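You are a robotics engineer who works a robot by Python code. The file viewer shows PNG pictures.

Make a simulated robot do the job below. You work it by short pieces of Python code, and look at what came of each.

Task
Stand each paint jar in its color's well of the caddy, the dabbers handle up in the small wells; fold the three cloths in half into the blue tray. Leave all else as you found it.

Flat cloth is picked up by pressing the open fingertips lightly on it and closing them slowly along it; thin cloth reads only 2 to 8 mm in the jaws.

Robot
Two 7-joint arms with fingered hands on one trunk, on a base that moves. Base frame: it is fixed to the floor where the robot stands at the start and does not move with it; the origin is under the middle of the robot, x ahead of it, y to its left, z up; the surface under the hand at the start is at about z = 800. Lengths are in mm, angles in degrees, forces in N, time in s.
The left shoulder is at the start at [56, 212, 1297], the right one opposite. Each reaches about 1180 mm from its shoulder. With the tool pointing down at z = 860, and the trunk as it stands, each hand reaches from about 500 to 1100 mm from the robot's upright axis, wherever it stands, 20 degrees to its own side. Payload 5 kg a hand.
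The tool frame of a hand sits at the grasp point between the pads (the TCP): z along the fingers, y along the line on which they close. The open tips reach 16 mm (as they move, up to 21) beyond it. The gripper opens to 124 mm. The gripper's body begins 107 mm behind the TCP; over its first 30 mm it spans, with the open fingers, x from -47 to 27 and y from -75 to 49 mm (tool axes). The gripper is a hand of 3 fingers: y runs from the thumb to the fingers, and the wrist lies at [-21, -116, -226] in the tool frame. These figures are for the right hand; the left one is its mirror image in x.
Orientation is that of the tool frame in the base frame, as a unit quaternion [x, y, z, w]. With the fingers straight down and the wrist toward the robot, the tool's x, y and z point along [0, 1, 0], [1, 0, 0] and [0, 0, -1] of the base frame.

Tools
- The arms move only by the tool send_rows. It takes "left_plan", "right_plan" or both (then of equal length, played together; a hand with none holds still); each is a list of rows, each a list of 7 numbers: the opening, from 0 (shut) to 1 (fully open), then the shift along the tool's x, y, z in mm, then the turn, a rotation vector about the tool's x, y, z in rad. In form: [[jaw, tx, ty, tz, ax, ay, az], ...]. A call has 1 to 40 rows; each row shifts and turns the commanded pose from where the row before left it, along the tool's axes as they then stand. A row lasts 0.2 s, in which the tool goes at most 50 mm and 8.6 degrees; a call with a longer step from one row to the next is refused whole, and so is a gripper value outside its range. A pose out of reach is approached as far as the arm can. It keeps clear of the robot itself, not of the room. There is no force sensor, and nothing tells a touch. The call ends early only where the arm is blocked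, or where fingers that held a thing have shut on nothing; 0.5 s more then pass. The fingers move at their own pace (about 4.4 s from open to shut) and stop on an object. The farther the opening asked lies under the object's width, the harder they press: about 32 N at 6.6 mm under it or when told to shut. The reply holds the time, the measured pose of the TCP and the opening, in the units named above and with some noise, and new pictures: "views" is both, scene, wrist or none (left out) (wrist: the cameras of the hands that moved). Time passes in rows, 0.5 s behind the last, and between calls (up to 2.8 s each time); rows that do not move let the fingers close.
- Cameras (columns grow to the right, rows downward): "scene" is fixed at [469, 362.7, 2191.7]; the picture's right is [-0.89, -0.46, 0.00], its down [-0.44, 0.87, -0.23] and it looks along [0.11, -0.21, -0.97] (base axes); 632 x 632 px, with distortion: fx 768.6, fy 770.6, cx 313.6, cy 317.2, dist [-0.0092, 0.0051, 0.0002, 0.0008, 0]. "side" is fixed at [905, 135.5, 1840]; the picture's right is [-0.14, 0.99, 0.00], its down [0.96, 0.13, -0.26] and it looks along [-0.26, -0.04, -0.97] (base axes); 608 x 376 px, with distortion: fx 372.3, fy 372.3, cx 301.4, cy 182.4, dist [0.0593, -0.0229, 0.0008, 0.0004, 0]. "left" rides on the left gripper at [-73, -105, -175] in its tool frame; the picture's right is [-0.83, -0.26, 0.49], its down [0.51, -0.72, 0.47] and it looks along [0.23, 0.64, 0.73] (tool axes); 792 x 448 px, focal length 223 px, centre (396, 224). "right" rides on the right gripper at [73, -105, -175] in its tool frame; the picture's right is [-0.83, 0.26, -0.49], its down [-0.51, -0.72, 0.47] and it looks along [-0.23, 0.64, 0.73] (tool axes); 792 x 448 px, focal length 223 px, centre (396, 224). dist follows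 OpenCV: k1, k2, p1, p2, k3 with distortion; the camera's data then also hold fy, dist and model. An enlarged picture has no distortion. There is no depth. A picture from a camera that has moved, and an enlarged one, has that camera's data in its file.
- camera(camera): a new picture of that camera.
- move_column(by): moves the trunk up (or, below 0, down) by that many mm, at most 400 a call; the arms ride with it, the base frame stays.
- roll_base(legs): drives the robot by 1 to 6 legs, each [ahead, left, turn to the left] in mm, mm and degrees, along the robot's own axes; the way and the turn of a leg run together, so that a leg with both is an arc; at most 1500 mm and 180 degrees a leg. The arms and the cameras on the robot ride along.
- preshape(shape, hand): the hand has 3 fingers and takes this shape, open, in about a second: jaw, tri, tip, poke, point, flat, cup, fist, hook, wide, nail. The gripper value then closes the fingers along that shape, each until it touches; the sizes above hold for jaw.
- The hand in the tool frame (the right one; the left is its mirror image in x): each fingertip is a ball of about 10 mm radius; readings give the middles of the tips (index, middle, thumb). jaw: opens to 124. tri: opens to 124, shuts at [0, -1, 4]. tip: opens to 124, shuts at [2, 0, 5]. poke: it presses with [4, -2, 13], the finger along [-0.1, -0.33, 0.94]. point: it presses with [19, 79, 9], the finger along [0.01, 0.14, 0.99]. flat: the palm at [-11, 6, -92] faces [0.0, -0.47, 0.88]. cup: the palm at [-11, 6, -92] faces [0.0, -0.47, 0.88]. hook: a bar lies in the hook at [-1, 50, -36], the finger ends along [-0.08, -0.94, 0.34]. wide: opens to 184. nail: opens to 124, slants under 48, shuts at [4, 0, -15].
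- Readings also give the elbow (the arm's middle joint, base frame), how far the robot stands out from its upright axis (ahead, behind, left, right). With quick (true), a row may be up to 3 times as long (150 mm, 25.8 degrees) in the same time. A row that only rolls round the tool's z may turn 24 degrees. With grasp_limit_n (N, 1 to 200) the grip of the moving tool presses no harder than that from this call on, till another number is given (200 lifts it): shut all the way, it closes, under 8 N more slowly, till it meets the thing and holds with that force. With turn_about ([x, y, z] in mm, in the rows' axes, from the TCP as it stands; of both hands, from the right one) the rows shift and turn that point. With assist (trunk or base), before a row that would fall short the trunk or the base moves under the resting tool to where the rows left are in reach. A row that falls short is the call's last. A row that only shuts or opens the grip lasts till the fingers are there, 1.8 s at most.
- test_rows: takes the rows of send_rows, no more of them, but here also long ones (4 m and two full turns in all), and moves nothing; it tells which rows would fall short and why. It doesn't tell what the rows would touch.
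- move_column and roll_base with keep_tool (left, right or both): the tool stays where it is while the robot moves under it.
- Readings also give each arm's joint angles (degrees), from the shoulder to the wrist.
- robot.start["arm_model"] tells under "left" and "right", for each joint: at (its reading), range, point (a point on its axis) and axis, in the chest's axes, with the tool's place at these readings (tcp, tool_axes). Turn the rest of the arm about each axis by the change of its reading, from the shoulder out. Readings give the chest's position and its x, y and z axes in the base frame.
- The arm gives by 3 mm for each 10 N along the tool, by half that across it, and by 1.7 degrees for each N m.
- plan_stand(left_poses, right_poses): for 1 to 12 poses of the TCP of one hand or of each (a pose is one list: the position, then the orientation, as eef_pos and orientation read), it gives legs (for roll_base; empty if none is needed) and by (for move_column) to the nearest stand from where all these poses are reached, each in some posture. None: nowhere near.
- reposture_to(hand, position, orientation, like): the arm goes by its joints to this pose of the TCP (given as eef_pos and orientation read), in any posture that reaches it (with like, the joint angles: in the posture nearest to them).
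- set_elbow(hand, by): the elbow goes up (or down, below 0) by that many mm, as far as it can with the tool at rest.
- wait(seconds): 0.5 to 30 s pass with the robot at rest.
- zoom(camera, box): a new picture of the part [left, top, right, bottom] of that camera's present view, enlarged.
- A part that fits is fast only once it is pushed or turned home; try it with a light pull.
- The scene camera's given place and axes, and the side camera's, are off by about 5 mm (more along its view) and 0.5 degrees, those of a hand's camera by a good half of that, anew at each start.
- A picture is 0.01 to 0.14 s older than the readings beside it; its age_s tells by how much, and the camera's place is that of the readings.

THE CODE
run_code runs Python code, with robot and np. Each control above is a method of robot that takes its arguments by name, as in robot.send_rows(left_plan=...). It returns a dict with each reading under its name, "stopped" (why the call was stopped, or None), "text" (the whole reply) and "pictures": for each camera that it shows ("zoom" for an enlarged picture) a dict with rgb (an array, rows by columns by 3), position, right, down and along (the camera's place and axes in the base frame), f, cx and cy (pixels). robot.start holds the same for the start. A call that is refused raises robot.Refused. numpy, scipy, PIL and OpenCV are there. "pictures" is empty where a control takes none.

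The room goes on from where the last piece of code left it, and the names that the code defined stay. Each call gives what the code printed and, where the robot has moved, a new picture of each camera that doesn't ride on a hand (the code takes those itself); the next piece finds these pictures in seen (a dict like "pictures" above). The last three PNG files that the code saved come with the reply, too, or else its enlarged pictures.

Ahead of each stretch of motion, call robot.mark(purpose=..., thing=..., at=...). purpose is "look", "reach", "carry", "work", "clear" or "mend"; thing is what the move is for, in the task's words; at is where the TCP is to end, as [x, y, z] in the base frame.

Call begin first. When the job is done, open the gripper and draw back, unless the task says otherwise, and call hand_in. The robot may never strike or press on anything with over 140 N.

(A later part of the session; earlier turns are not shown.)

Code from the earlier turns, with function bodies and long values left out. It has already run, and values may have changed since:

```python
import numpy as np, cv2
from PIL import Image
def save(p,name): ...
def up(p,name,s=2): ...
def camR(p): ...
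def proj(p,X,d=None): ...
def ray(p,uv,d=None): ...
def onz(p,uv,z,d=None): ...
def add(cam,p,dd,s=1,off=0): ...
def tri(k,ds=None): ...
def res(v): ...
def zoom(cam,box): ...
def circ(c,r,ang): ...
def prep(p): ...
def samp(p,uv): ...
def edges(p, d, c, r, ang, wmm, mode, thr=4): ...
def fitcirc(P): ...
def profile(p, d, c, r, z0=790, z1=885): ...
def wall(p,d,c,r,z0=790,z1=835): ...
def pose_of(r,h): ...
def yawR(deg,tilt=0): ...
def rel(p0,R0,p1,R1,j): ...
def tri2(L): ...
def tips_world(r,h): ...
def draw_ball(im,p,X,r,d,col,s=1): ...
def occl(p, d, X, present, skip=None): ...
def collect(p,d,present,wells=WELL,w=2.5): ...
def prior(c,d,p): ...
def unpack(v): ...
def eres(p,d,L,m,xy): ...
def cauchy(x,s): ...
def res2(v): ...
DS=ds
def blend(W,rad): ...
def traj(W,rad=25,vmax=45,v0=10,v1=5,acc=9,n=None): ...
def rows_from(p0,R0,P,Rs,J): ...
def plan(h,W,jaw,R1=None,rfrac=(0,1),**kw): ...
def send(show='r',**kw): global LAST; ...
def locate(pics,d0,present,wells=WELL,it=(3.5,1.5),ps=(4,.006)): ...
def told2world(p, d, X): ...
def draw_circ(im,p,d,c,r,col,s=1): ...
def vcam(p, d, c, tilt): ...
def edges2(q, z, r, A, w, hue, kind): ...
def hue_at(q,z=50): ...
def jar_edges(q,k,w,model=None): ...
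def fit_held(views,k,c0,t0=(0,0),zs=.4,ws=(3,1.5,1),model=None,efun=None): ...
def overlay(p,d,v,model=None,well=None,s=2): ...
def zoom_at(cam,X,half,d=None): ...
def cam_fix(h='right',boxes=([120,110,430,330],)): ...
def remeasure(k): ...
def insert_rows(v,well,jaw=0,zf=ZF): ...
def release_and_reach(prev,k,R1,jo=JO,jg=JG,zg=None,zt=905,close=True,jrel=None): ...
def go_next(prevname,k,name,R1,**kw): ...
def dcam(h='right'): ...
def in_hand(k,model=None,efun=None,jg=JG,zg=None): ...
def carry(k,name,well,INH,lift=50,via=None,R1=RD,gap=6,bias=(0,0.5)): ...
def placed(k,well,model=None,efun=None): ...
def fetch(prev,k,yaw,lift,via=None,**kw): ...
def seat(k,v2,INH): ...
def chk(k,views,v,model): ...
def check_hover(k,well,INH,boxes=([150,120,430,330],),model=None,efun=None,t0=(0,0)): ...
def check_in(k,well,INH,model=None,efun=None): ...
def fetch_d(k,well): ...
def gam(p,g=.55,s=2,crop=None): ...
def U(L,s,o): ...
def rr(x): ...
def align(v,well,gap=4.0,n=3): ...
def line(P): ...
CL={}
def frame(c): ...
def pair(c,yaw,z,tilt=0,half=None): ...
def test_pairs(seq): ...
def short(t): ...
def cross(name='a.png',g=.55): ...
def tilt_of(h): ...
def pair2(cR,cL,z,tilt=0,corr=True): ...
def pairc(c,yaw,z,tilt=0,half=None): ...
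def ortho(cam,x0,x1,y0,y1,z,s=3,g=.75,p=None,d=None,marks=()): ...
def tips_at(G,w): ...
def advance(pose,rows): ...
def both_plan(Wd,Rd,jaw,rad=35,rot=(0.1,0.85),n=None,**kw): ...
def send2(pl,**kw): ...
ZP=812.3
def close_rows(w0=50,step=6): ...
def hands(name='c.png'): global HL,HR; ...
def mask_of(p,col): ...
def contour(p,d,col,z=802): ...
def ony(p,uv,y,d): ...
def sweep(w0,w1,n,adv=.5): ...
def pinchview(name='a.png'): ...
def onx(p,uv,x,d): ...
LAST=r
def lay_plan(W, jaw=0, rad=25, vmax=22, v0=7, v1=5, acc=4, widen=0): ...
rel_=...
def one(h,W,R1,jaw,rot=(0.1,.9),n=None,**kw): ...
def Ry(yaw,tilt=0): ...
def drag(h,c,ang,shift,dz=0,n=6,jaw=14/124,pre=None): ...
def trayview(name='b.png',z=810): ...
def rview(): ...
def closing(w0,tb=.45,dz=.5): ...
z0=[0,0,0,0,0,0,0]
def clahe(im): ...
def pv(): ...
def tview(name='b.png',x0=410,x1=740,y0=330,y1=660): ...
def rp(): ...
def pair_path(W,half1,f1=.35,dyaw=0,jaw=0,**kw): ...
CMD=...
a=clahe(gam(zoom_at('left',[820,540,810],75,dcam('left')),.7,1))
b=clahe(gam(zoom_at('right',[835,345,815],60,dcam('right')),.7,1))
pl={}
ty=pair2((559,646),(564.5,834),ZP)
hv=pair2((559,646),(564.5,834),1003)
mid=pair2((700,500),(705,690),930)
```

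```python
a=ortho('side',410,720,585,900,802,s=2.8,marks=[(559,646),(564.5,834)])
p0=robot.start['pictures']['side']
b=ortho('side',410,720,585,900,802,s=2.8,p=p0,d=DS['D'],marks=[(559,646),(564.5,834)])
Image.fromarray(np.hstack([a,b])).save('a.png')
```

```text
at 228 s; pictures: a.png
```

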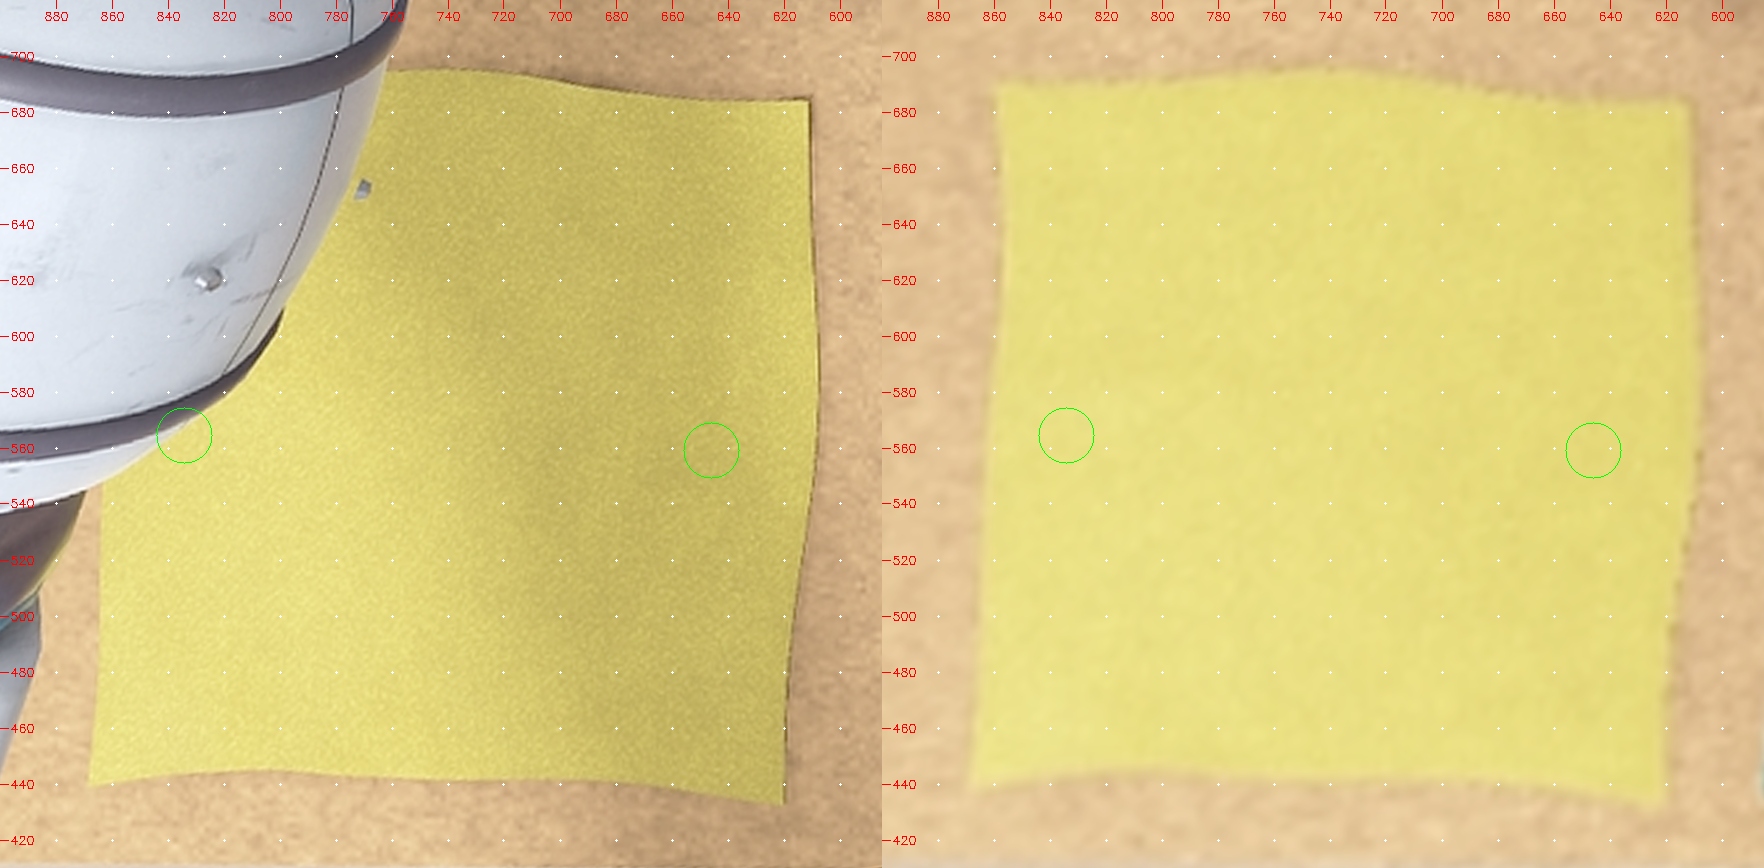

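```python
W0=63; TB={'left':.1,'right':.5}
tg=pair2((556.5,642),(562.5,831),ZP+.3)
Wd={h:[CMD[h][0]+[-35,25,22],tg[h][0]+[75,-45,100],tg[h][0]+[0,0,55],tg[h][0]+[0,0,12]] for h in tg}
pl=both_plan(Wd,{h:tg[h][1] for h in tg},W0/124,rad=35,rot=(.05,.75),v0=8,v1=6,acc=7,vmax=44)
for h in ('left','right'):
    pe=advance(CMD[h],pl[h+'_plan']); pl[h+'_plan']+=rows_from(*pe,[tg[h][0]+[0,0,z] for z in (7,3.5,1.2,0)],[tg[h][1]]*4,[W0/124]*4)
t=short(robot.test_rows(**pl)['text']); print(len(pl['left_plan']),t)
a,b=CMD['left'],CMD['right']
for rl,rr in zip(pl['left_plan'],pl['right_plan']):
    a=advance(a,[rl]); b=advance(b,[rr]); print((b[0]).round(0),round(float(np.linalg.norm(a[0]-b[0]))),end=' | ')
if t=='every row is in reach':
    robot.mark(purpose='reach',thing='yellow cloth',at=[558,642,815])
    r=send2(pl,views='none')
    if r['stopped']: CMD={h:pose_of(LAST,h) for h in CMD}
    print(LAST['right_joint angles'],LAST['left_joint angles'])
    hands(); trayview(); cross()
```

```text
20 every row is in reach
[903. 367. 900.] 191 | [889. 377. 908.] 191 | [870. 392. 915.] 191 | [846. 412. 917.] 191 | [817. 438. 917.] 191 | [784. 466. 916.] 191 | [751. 495. 916.] 191 | [718. 523. 916.] 191 | [685. 552. 915.] 191 | [652. 580. 915.] 191 | [619. 605. 905.] 191 | [590. 623. 889.] 191 | [569. 635. 872.] 191 | [560. 641. 852.] 191 | [558. 642. 836.] 191 | [558. 642. 827.] 191 | [558. 642. 822.] 191 | [558. 642. 818.] 191 | [558. 642. 816.] 191 | [558. 642. 815.] 191 | left t 232.1 [557.8, 833.2, 813.7] [0.752, 0.659, 0.001, -0.001] w 62.9 [[-8.1, 41.0, 5.3], [15.2, 41.4, 4.6], [0.1, -41.8, 2.9]] elb [102.0, 1124.2, 1151.0] stopped: None
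right t 232.1 [557.3, 641.4, 818.4] [0.682, 0.731, 0.002, 0.003] w 62.3 [[9.0, 40.8, 5.0], [-15.9, 42.2, 4.8], [0.3, -41.7, 2.9]] elb [518.0, 197.9, 1180.0] stopped: None
   left measured - commanded [-0.2  0.2  5. ] turn [ 0.11  0.16 -0.28]
   right measured - commanded [-0.7 -0.6  3.6] turn [ 0.1  -0.1   0.21]
[98.6, 9.8, -110.6, 109.2, -147.0, 83.3, -71.6] [27.9, 73.8, -33.1, 121.8, 35.8, -48.4, 45.4]
at 232 s; pictures: scene, side, c.png, b.png, a.png
```

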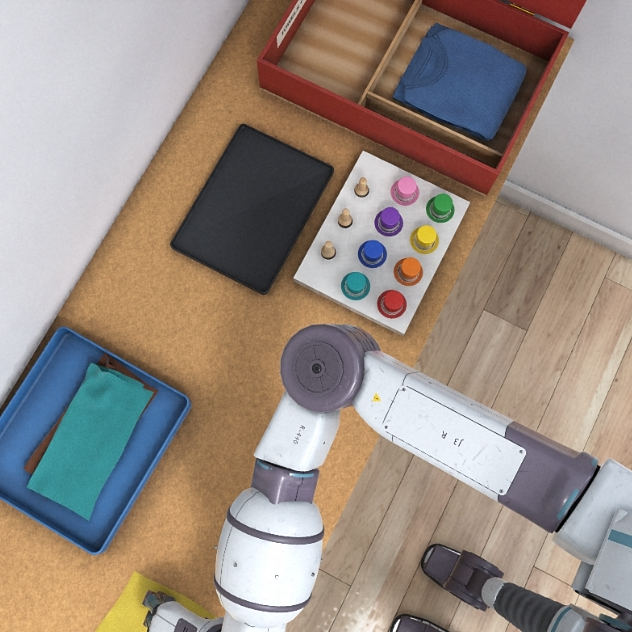

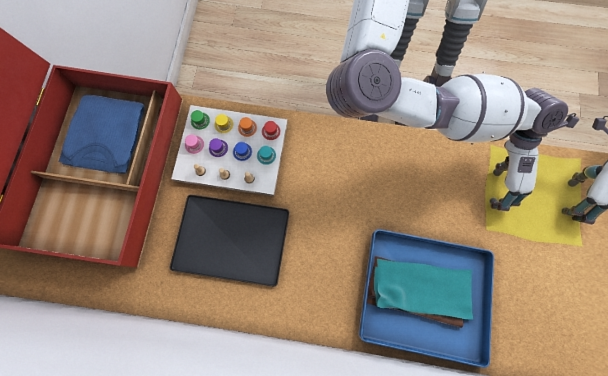

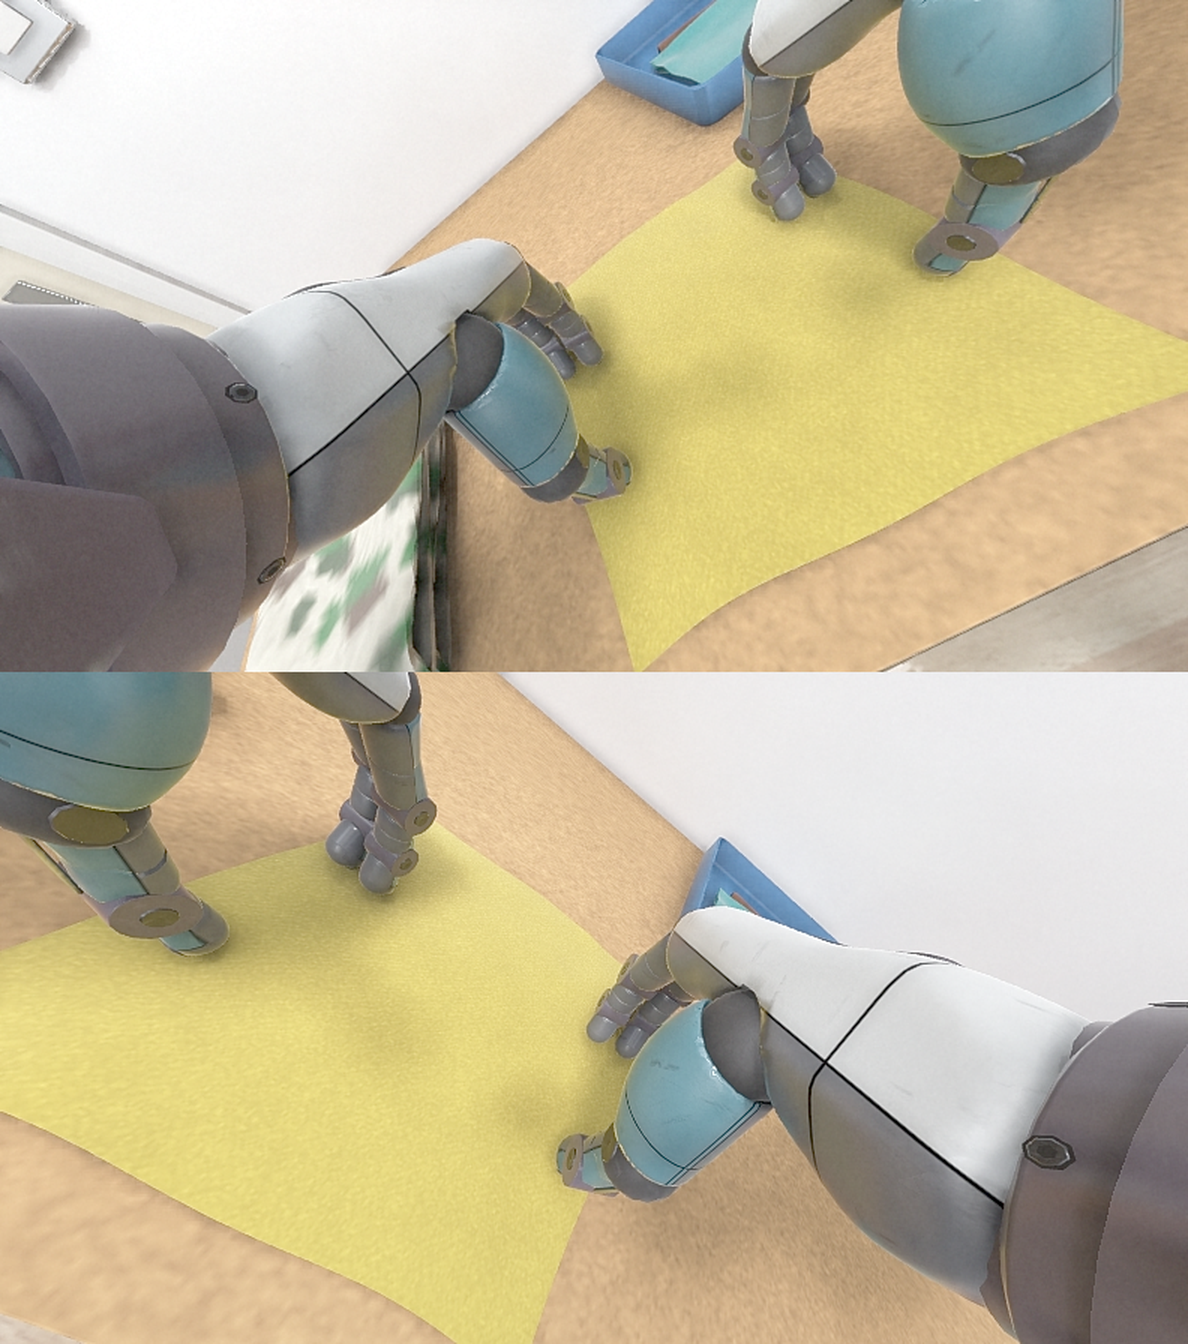

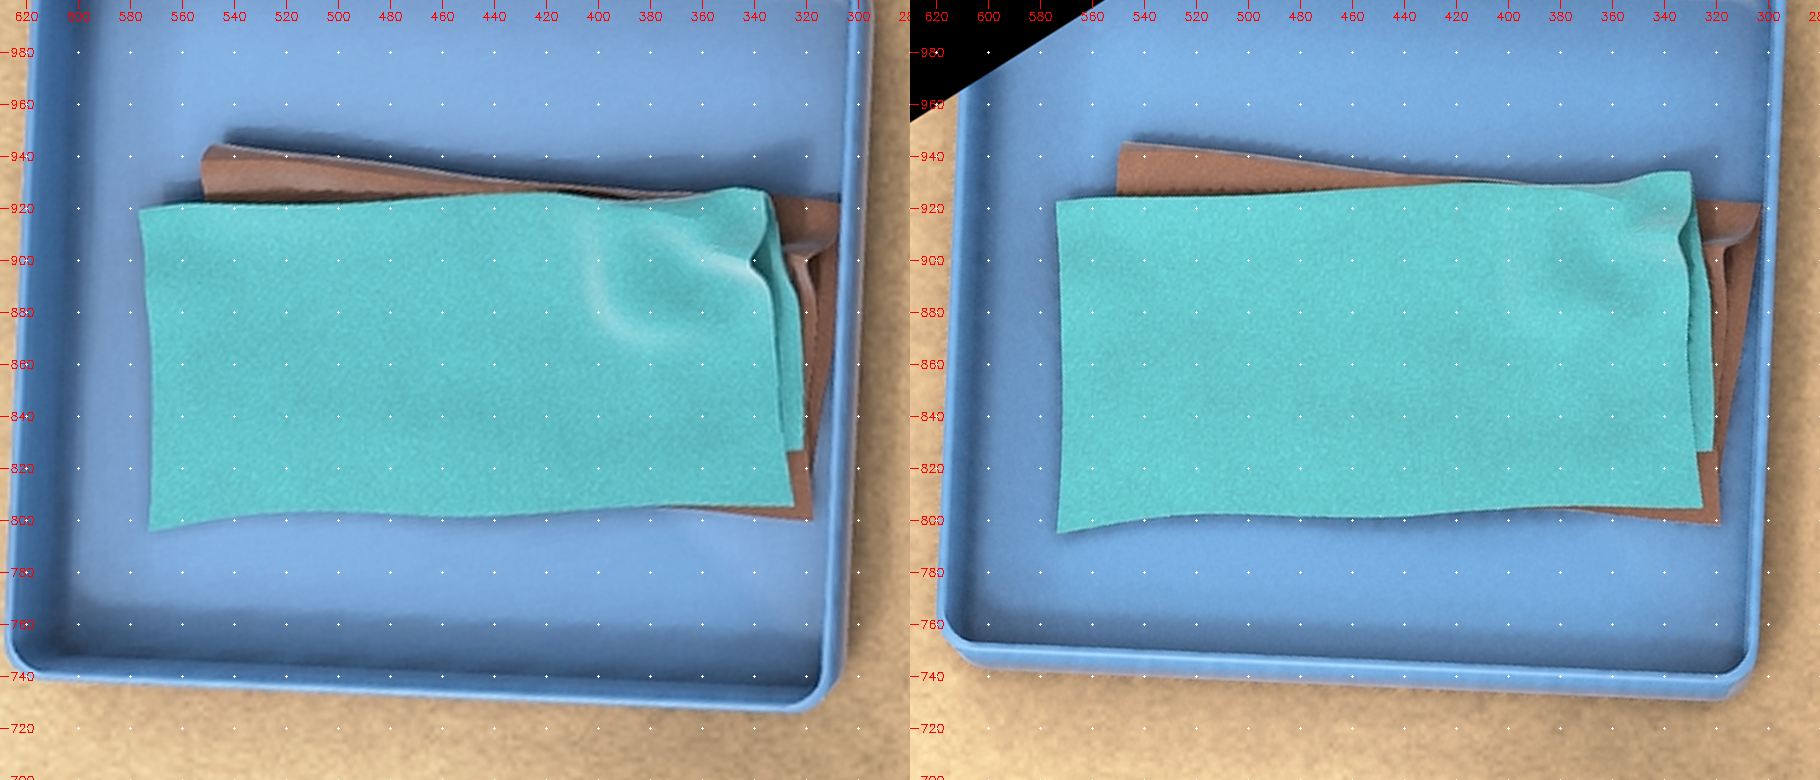

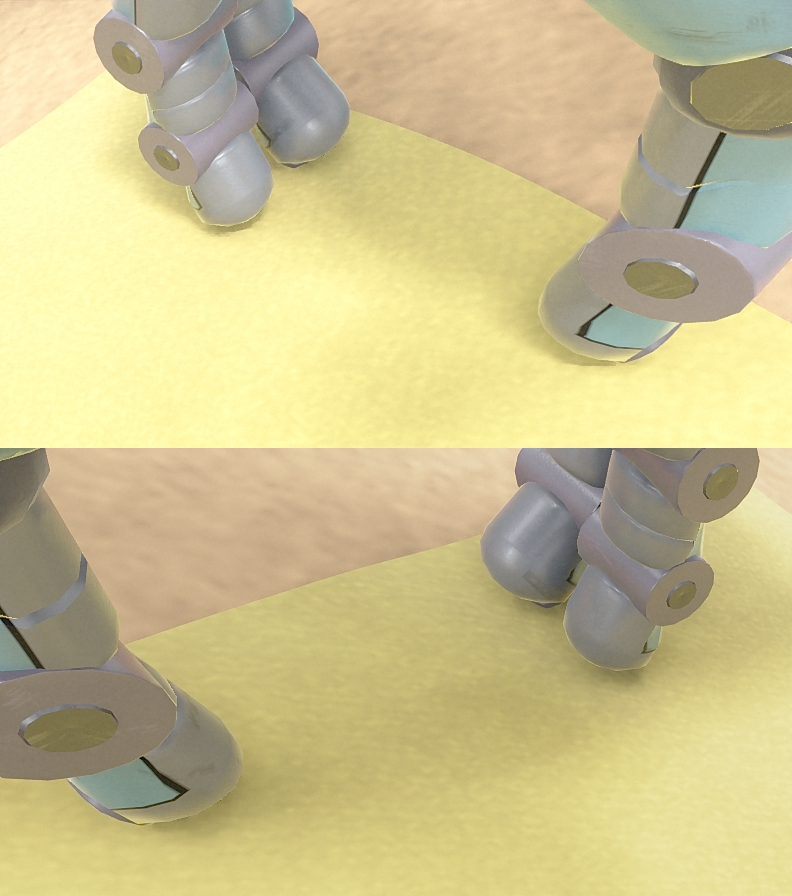

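```python
Image.fromarray(clahe(gam(zoom_at('left',[850,570,812],37.4,dcam('left')),.8,2))).save('c.png')
robot.mark(purpose='reach',thing='yellow cloth',at=[558,642,814])
r=send2({'left_plan':closing(63,tb=0,dz=-.6),'right_plan':closing(63,tb=0,dz=.7)},views='none',grasp_limit_n=10)
pv()
Image.fromarray(clahe(ortho('side',410,720,585,900,802,s=3))).save('b.png')
```

```text
left t 235.1 [558.5, 831.5, 812.5] [0.753, 0.658, 0.002, 0.002] w 21.2 [[-7.7, 15.2, 3.1], [14.4, 18.3, 3.9], [-1.1, -14.1, 2.6]] elb [100.9, 1122.8, 1150.2] stopped: None
right t 235.1 [560.2, 641.5, 817.9] [0.682, 0.731, 0.007, 0.005] w 19.8 [[8.2, 18.5, 5.1], [-15.4, 19.3, 4.4], [1.4, -10.7, 0.9]] elb [517.0, 198.1, 1180.0] stopped: None
   left measured - commanded [ 0.5 -1.5  3.2] turn [-0.22  0.02 -0.11]
   right measured - commanded [ 2.19 -0.5   3.8 ] turn [-0.48  0.13  0.21]
at 236 s; pictures: scene, side, c.png, a.png, b.png
```

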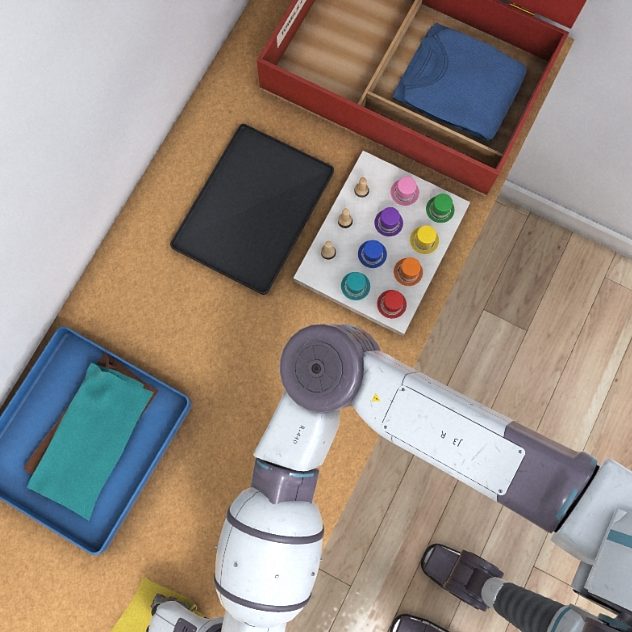

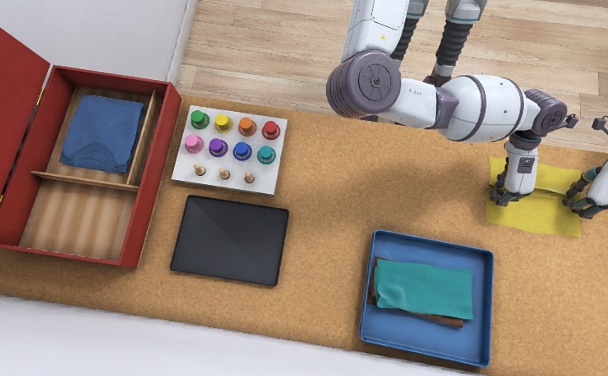

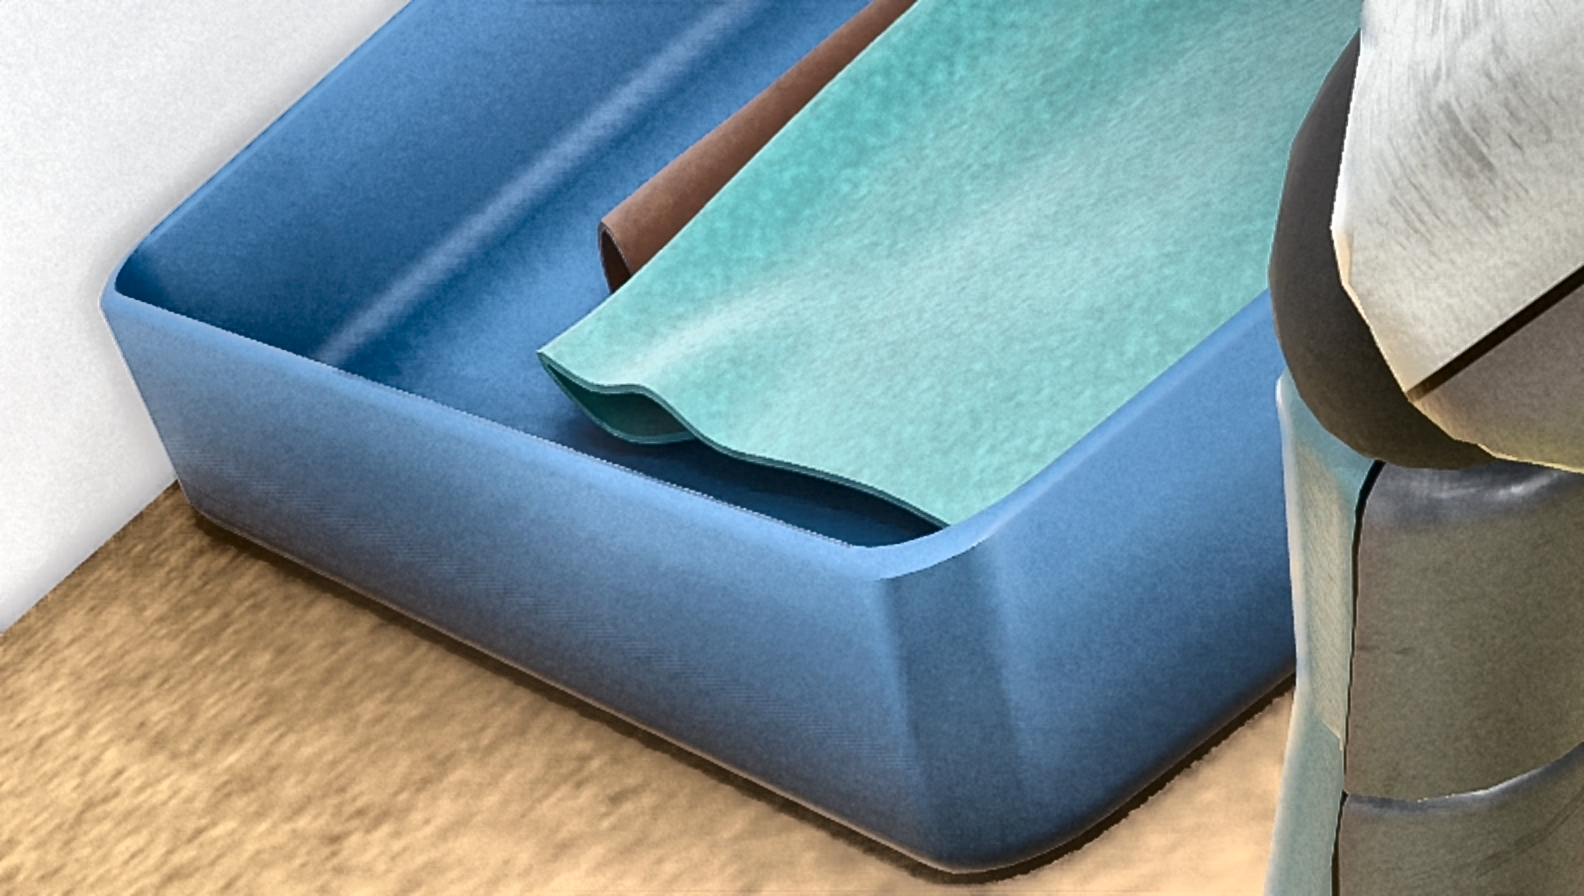

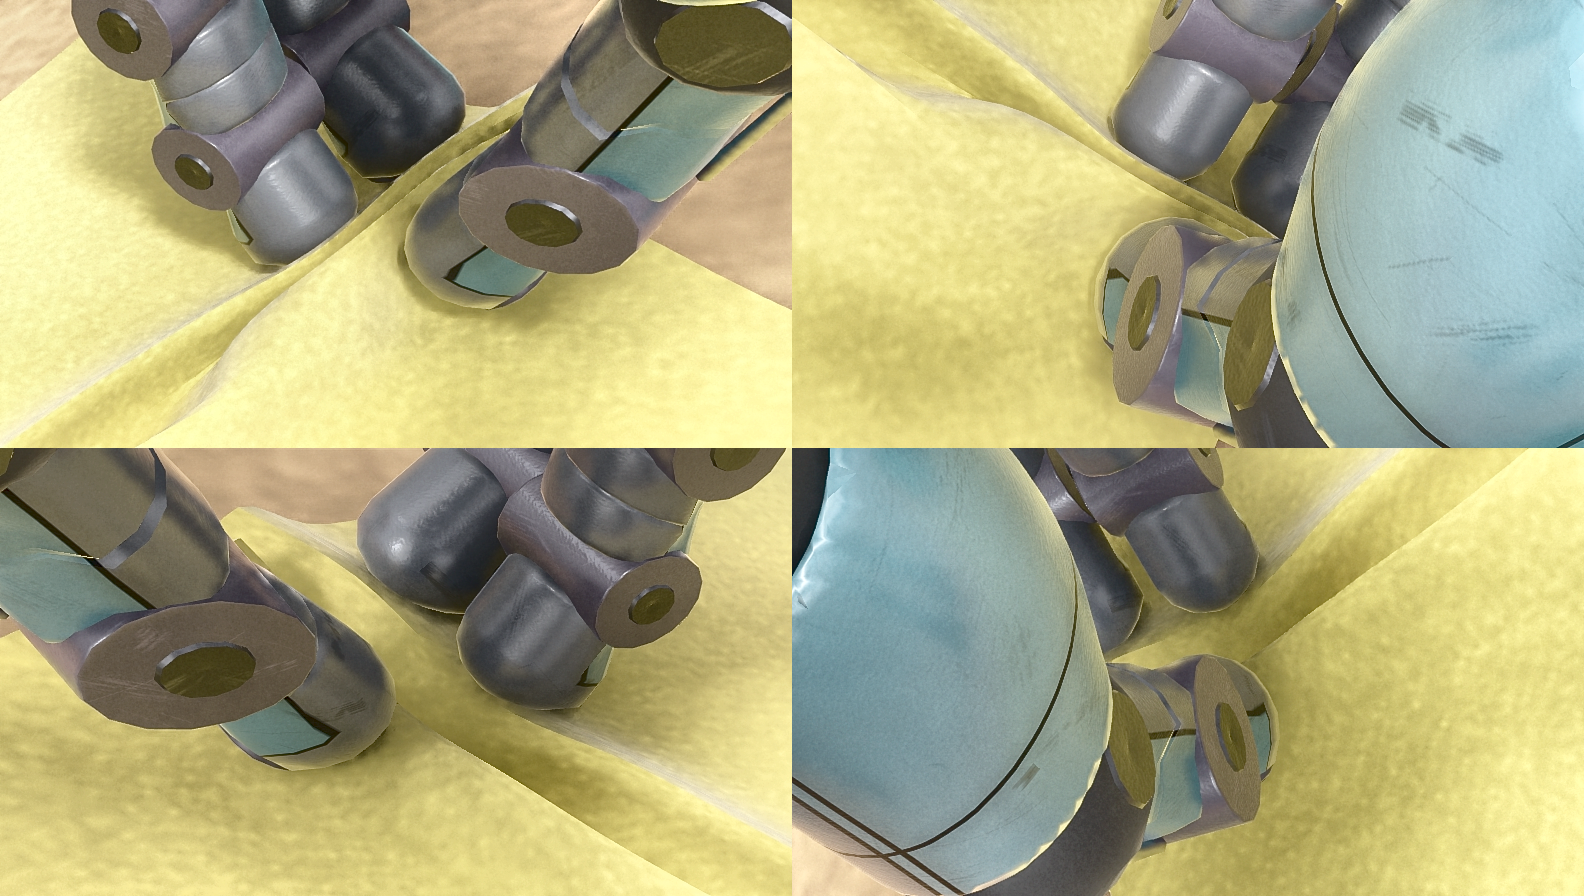

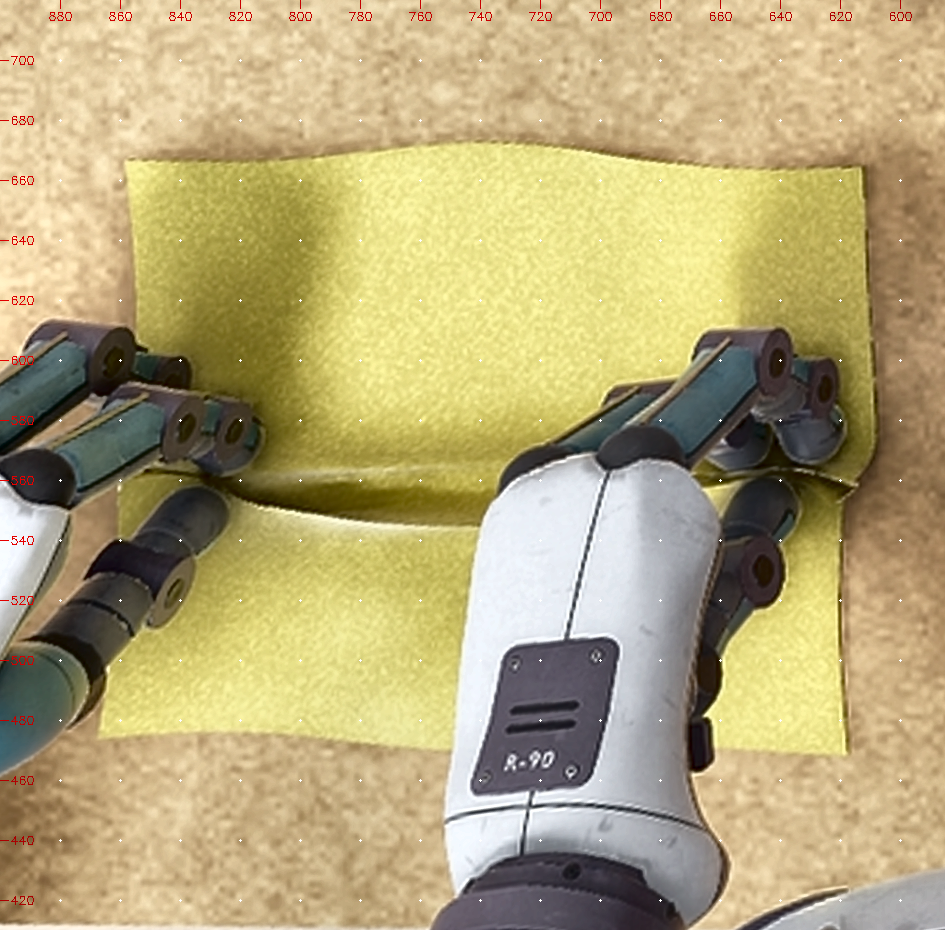

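```python
Z=zoom_at('left',[850,570,812],37.4,dcam('left'))
acc=np.mean([zoom_at('left',[850,570,812],37.4,dcam('left'))['rgb'].astype(float) for _ in range(4)],0)
im=(255*(acc/255)**.45).astype(np.uint8)[150:300,250:520]
Image.fromarray(clahe(cv2.resize(im,None,fx=6,fy=6,interpolation=cv2.INTER_CUBIC))).save('a.png')
d=dcam('left')
for name,uv in (('tip',(270,177)),('bot1',(315,220)),('bot2',(347,219)),('top0',(318,194)),('top1',(360,225)),('top2',(435,245)),('top3',(472,262))):
    C,D=ray(Z,uv,d); D=D[0]; print(name,[(C+D*(y-C[1])/D[1]).round(1) for y in (572,560,550)], onz(Z,uv,806,d)[0].round(1))
o=np.mean([ortho('side',770,960,480,610,812,s=5,g=1).astype(float) for _ in range(4)],0); o2=np.mean([ortho('scene',770,960,480,610,812,s=5,g=1).astype(float) for _ in range(4)],0)
def st(o):
    g=cv2.GaussianBlur(o[...,1],(0,0),3); m=np.median(g[300:700,300:600]); return np.clip(128+(g-m)*7,0,255).astype(np.uint8)
Image.fromarray(np.hstack([st(o),st(o2)])).save('b.png')
```

```text
tip [array([915.7, 572. , 819.9]), array([944.3, 560. , 809.4]), array([968.1, 550. , 800.6])] [953.5 556.1 806. ]
bot1 [array([894.6, 572. , 809.3]), array([922. , 560. , 798.2]), array([944.7, 550. , 789. ])] [902.8 568.4 806. ]
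bot2 [array([873.8, 572. , 812. ]), array([899.9, 560. , 801. ]), array([921.6, 550. , 791.9])] [888.  565.5 806. ]
top0 [array([887.1, 572. , 817.7]), array([914., 560., 807.]), array([936.4, 550. , 798.2])] [916.6 558.8 806. ]
top1 [array([866.9, 572. , 811.1]), array([892.6, 560. , 800. ]), array([914. , 550. , 790.9])] [878.7 566.5 806. ]
top2 [array([827.9, 572. , 810.3]), array([851.2, 560. , 799.2]), array([870.7, 550. , 790. ])] [837.  567.3 806. ]
top3 [array([811.4, 572. , 808. ]), array([833.7, 560. , 796.8]), array([852.3, 550. , 787.4])] [815.3 569.9 806. ]
at 236 s; pictures: a.png, b.png
```

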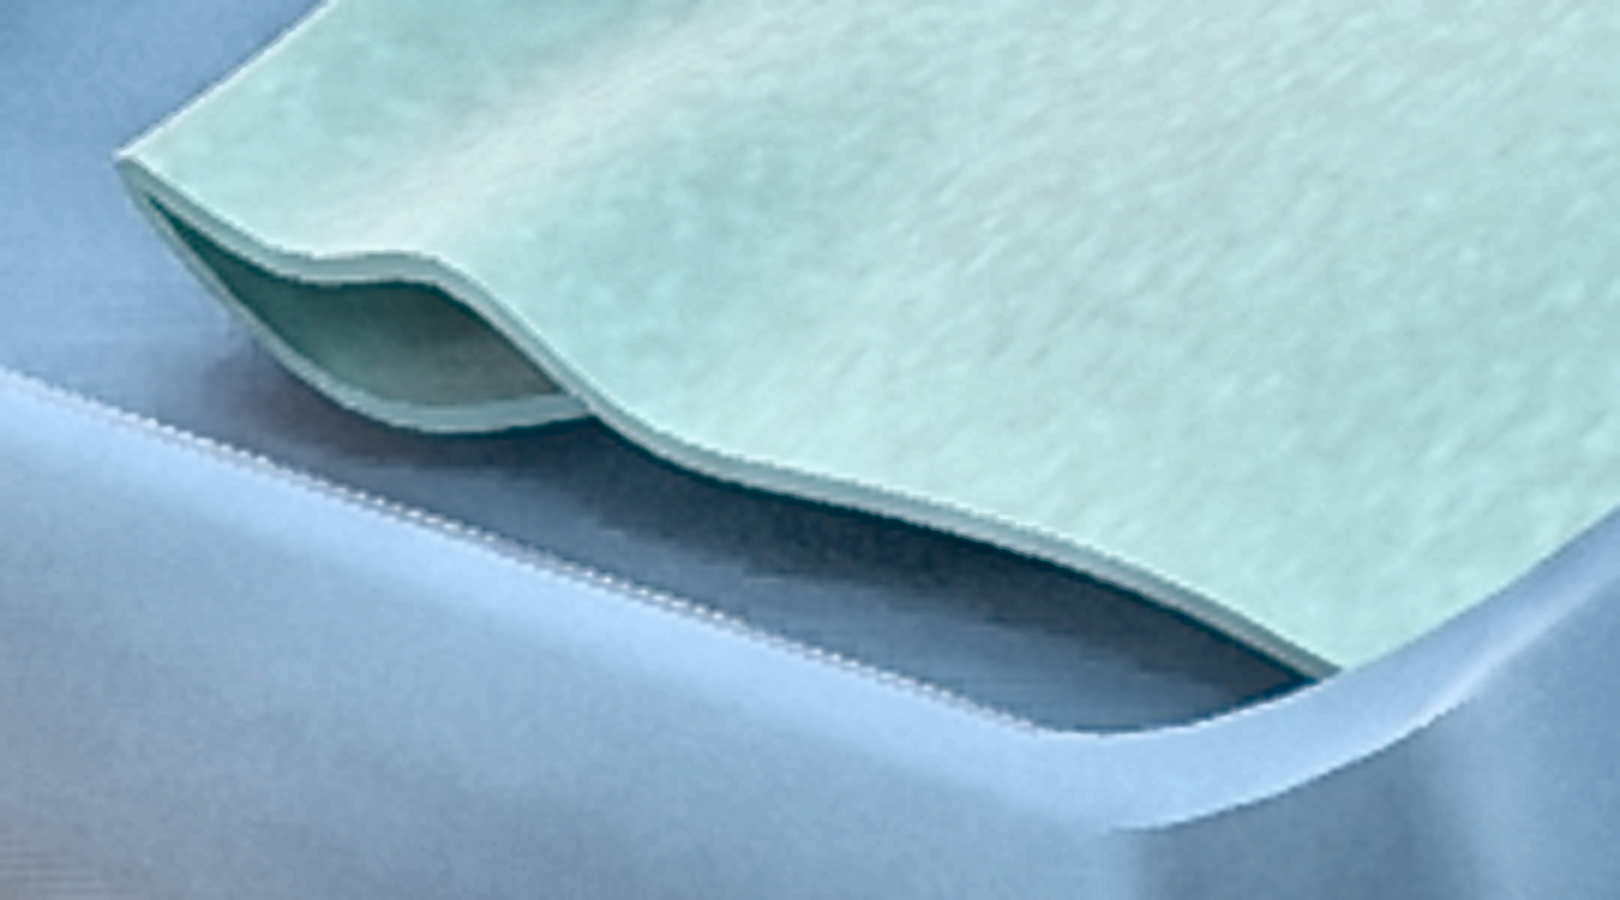

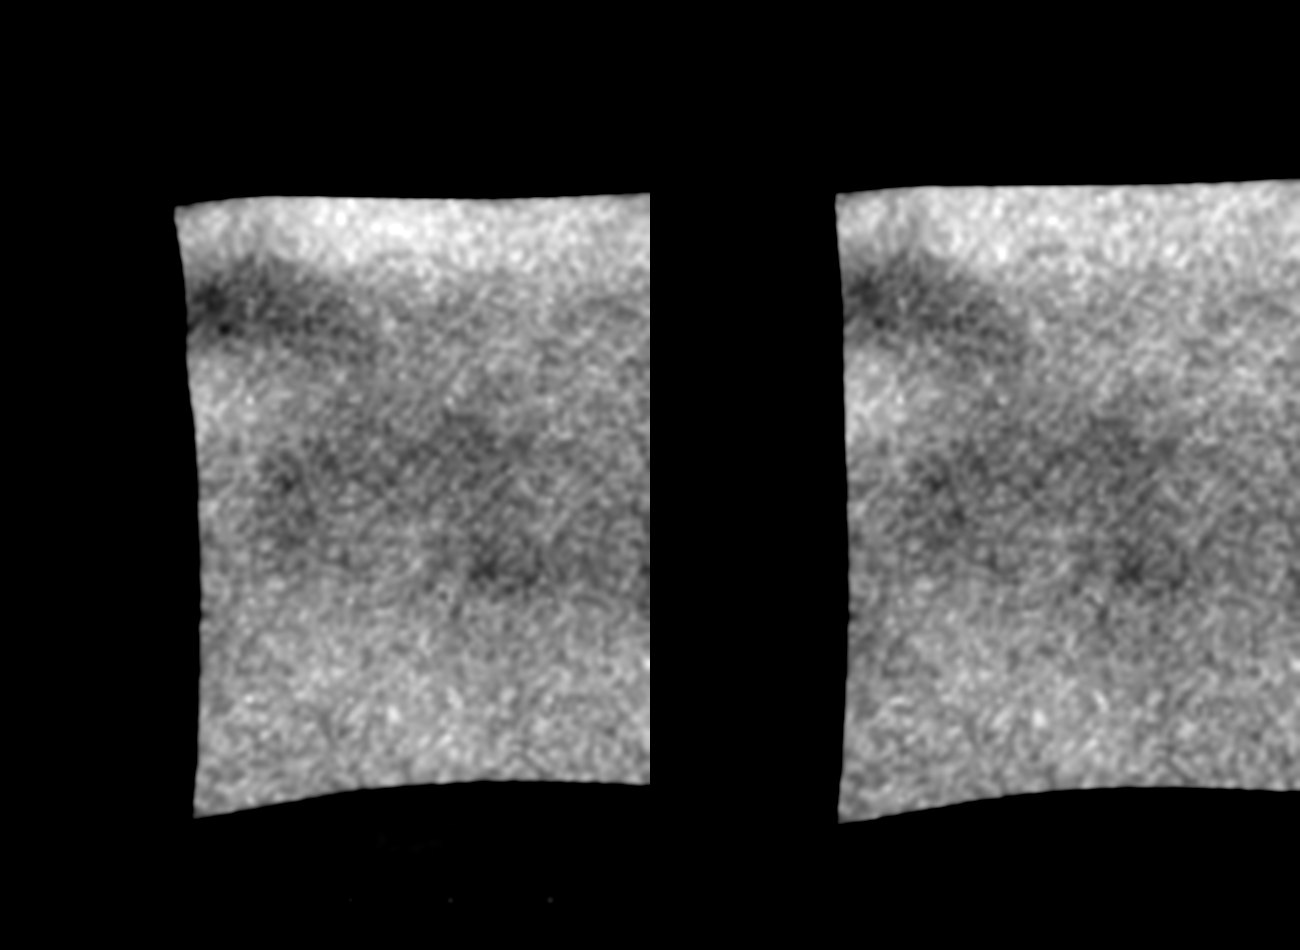

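```python
upY=[[0,0,0,-1.5,0,0,0],[0,0,0,-1.2,0,0,0],z0,z0,z0,[0,0,0,-3,0,0,0],[0,0,0,-5,0,0,0],[0,0,0,-7,0,0,0],[0,0,0,-8,0,0,0],[0,0,0,-7,0,0,0]]
uL=[list(x) for x in upY]; uR=[list(x) for x in upY]; uR[1][3]=-1.6
for i in (6,7,8): uL[i][1]=-.7; uR[i][1]=.7   # a little slack between the hands
robot.mark(purpose='carry',thing='yellow cloth',at=[558,644,847])
r=send2({'left_plan':uL,'right_plan':uR},views='none')
hands(); pv()
Image.fromarray(clahe(ortho('side',410,720,585,900,802,s=3))).save('b.png')
```

```text
left t 238.4 [557.8, 831.0, 841.7] [0.752, 0.659, 0.001, 0.001] w 0.0 [[-9.2, 8.0, 5.1], [15.0, 8.6, 5.0], [0.1, -8.8, 3.4]] elb [101.9, 1129.0, 1168.0] stopped: stopped in row 10 (left hand): the held thing left the tool; the commanded pose is now the measured one
right t 238.4 [557.9, 643.3, 847.3] [0.682, 0.731, 0.002, 0.003] w 9.6 [[8.1, 11.8, 3.7], [-15.4, 12.5, 4.2], [1.1, -9.7, 1.1]] elb [521.0, 197.1, 1196.9] stopped: stopped in row 10 (left hand): the held thing left the tool; the commanded pose is now the measured one
t: 238.4
left_eef_pos: [557.8, 831.0, 841.7]
left_orientation: [0.752, 0.659, 0.001, 0.001]
left_width: 0.0
left_shape: jaw
left_fingertips: [[-9.2, 8.0, 5.1], [15.0, 8.6, 5.0], [0.1, -8.8, 3.4]]
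left_joint angles: [28.6, 75.9, -31.8, 124.3, 37.9, -49.8, 46.1]
left_elbow: [101.9, 1129.0, 1168.0]
right_eef_pos: [557.9, 643.3, 847.3]
right_orientation: [0.682, 0.731, 0.002, 0.003]
right_width: 9.6
right_shape: jaw
right_fingertips: [[8.1, 11.8, 3.7], [-15.4, 12.5, 4.2], [1.1, -9.7, 1.1]]
right_joint angles: [100.6, 10.0, -108.9, 111.2, -144.7, 84.9, -72.0]
right_elbow: [521.0, 197.1, 1196.9]
left joints allow a turn about the tool's z of: [210.0, -80.0]
right joints allow a turn about the tool's z of: [280.0, -90.0]
trunk travel left (down, up): [-487.0, 77.0]
robot x, y, heading: [0.8, 458.3, -0.1]
stands out: [620.0, 260.0, 760.0, 340.0]
chest position: [36.4, 457.7, 1305.5]
chest axes: [[0.931, 0.0002, -0.3651], [-0.0003, 1.0, 0.0], [0.3651, 0.0001, 0.931]]
stopped in row 10 (left hand): the held thing left the tool; the commanded pose is now the measured one
   left measured - commanded [ 0.14  0.07 -0.3 ] turn [-0.06  0.01 -0.28]
   right measured - commanded [ 0.34 -0.77  0.1 ] turn [ 0.1  -0.1   0.21]
at 238 s; pictures: scene, side, c.png, a.png, b.png
```

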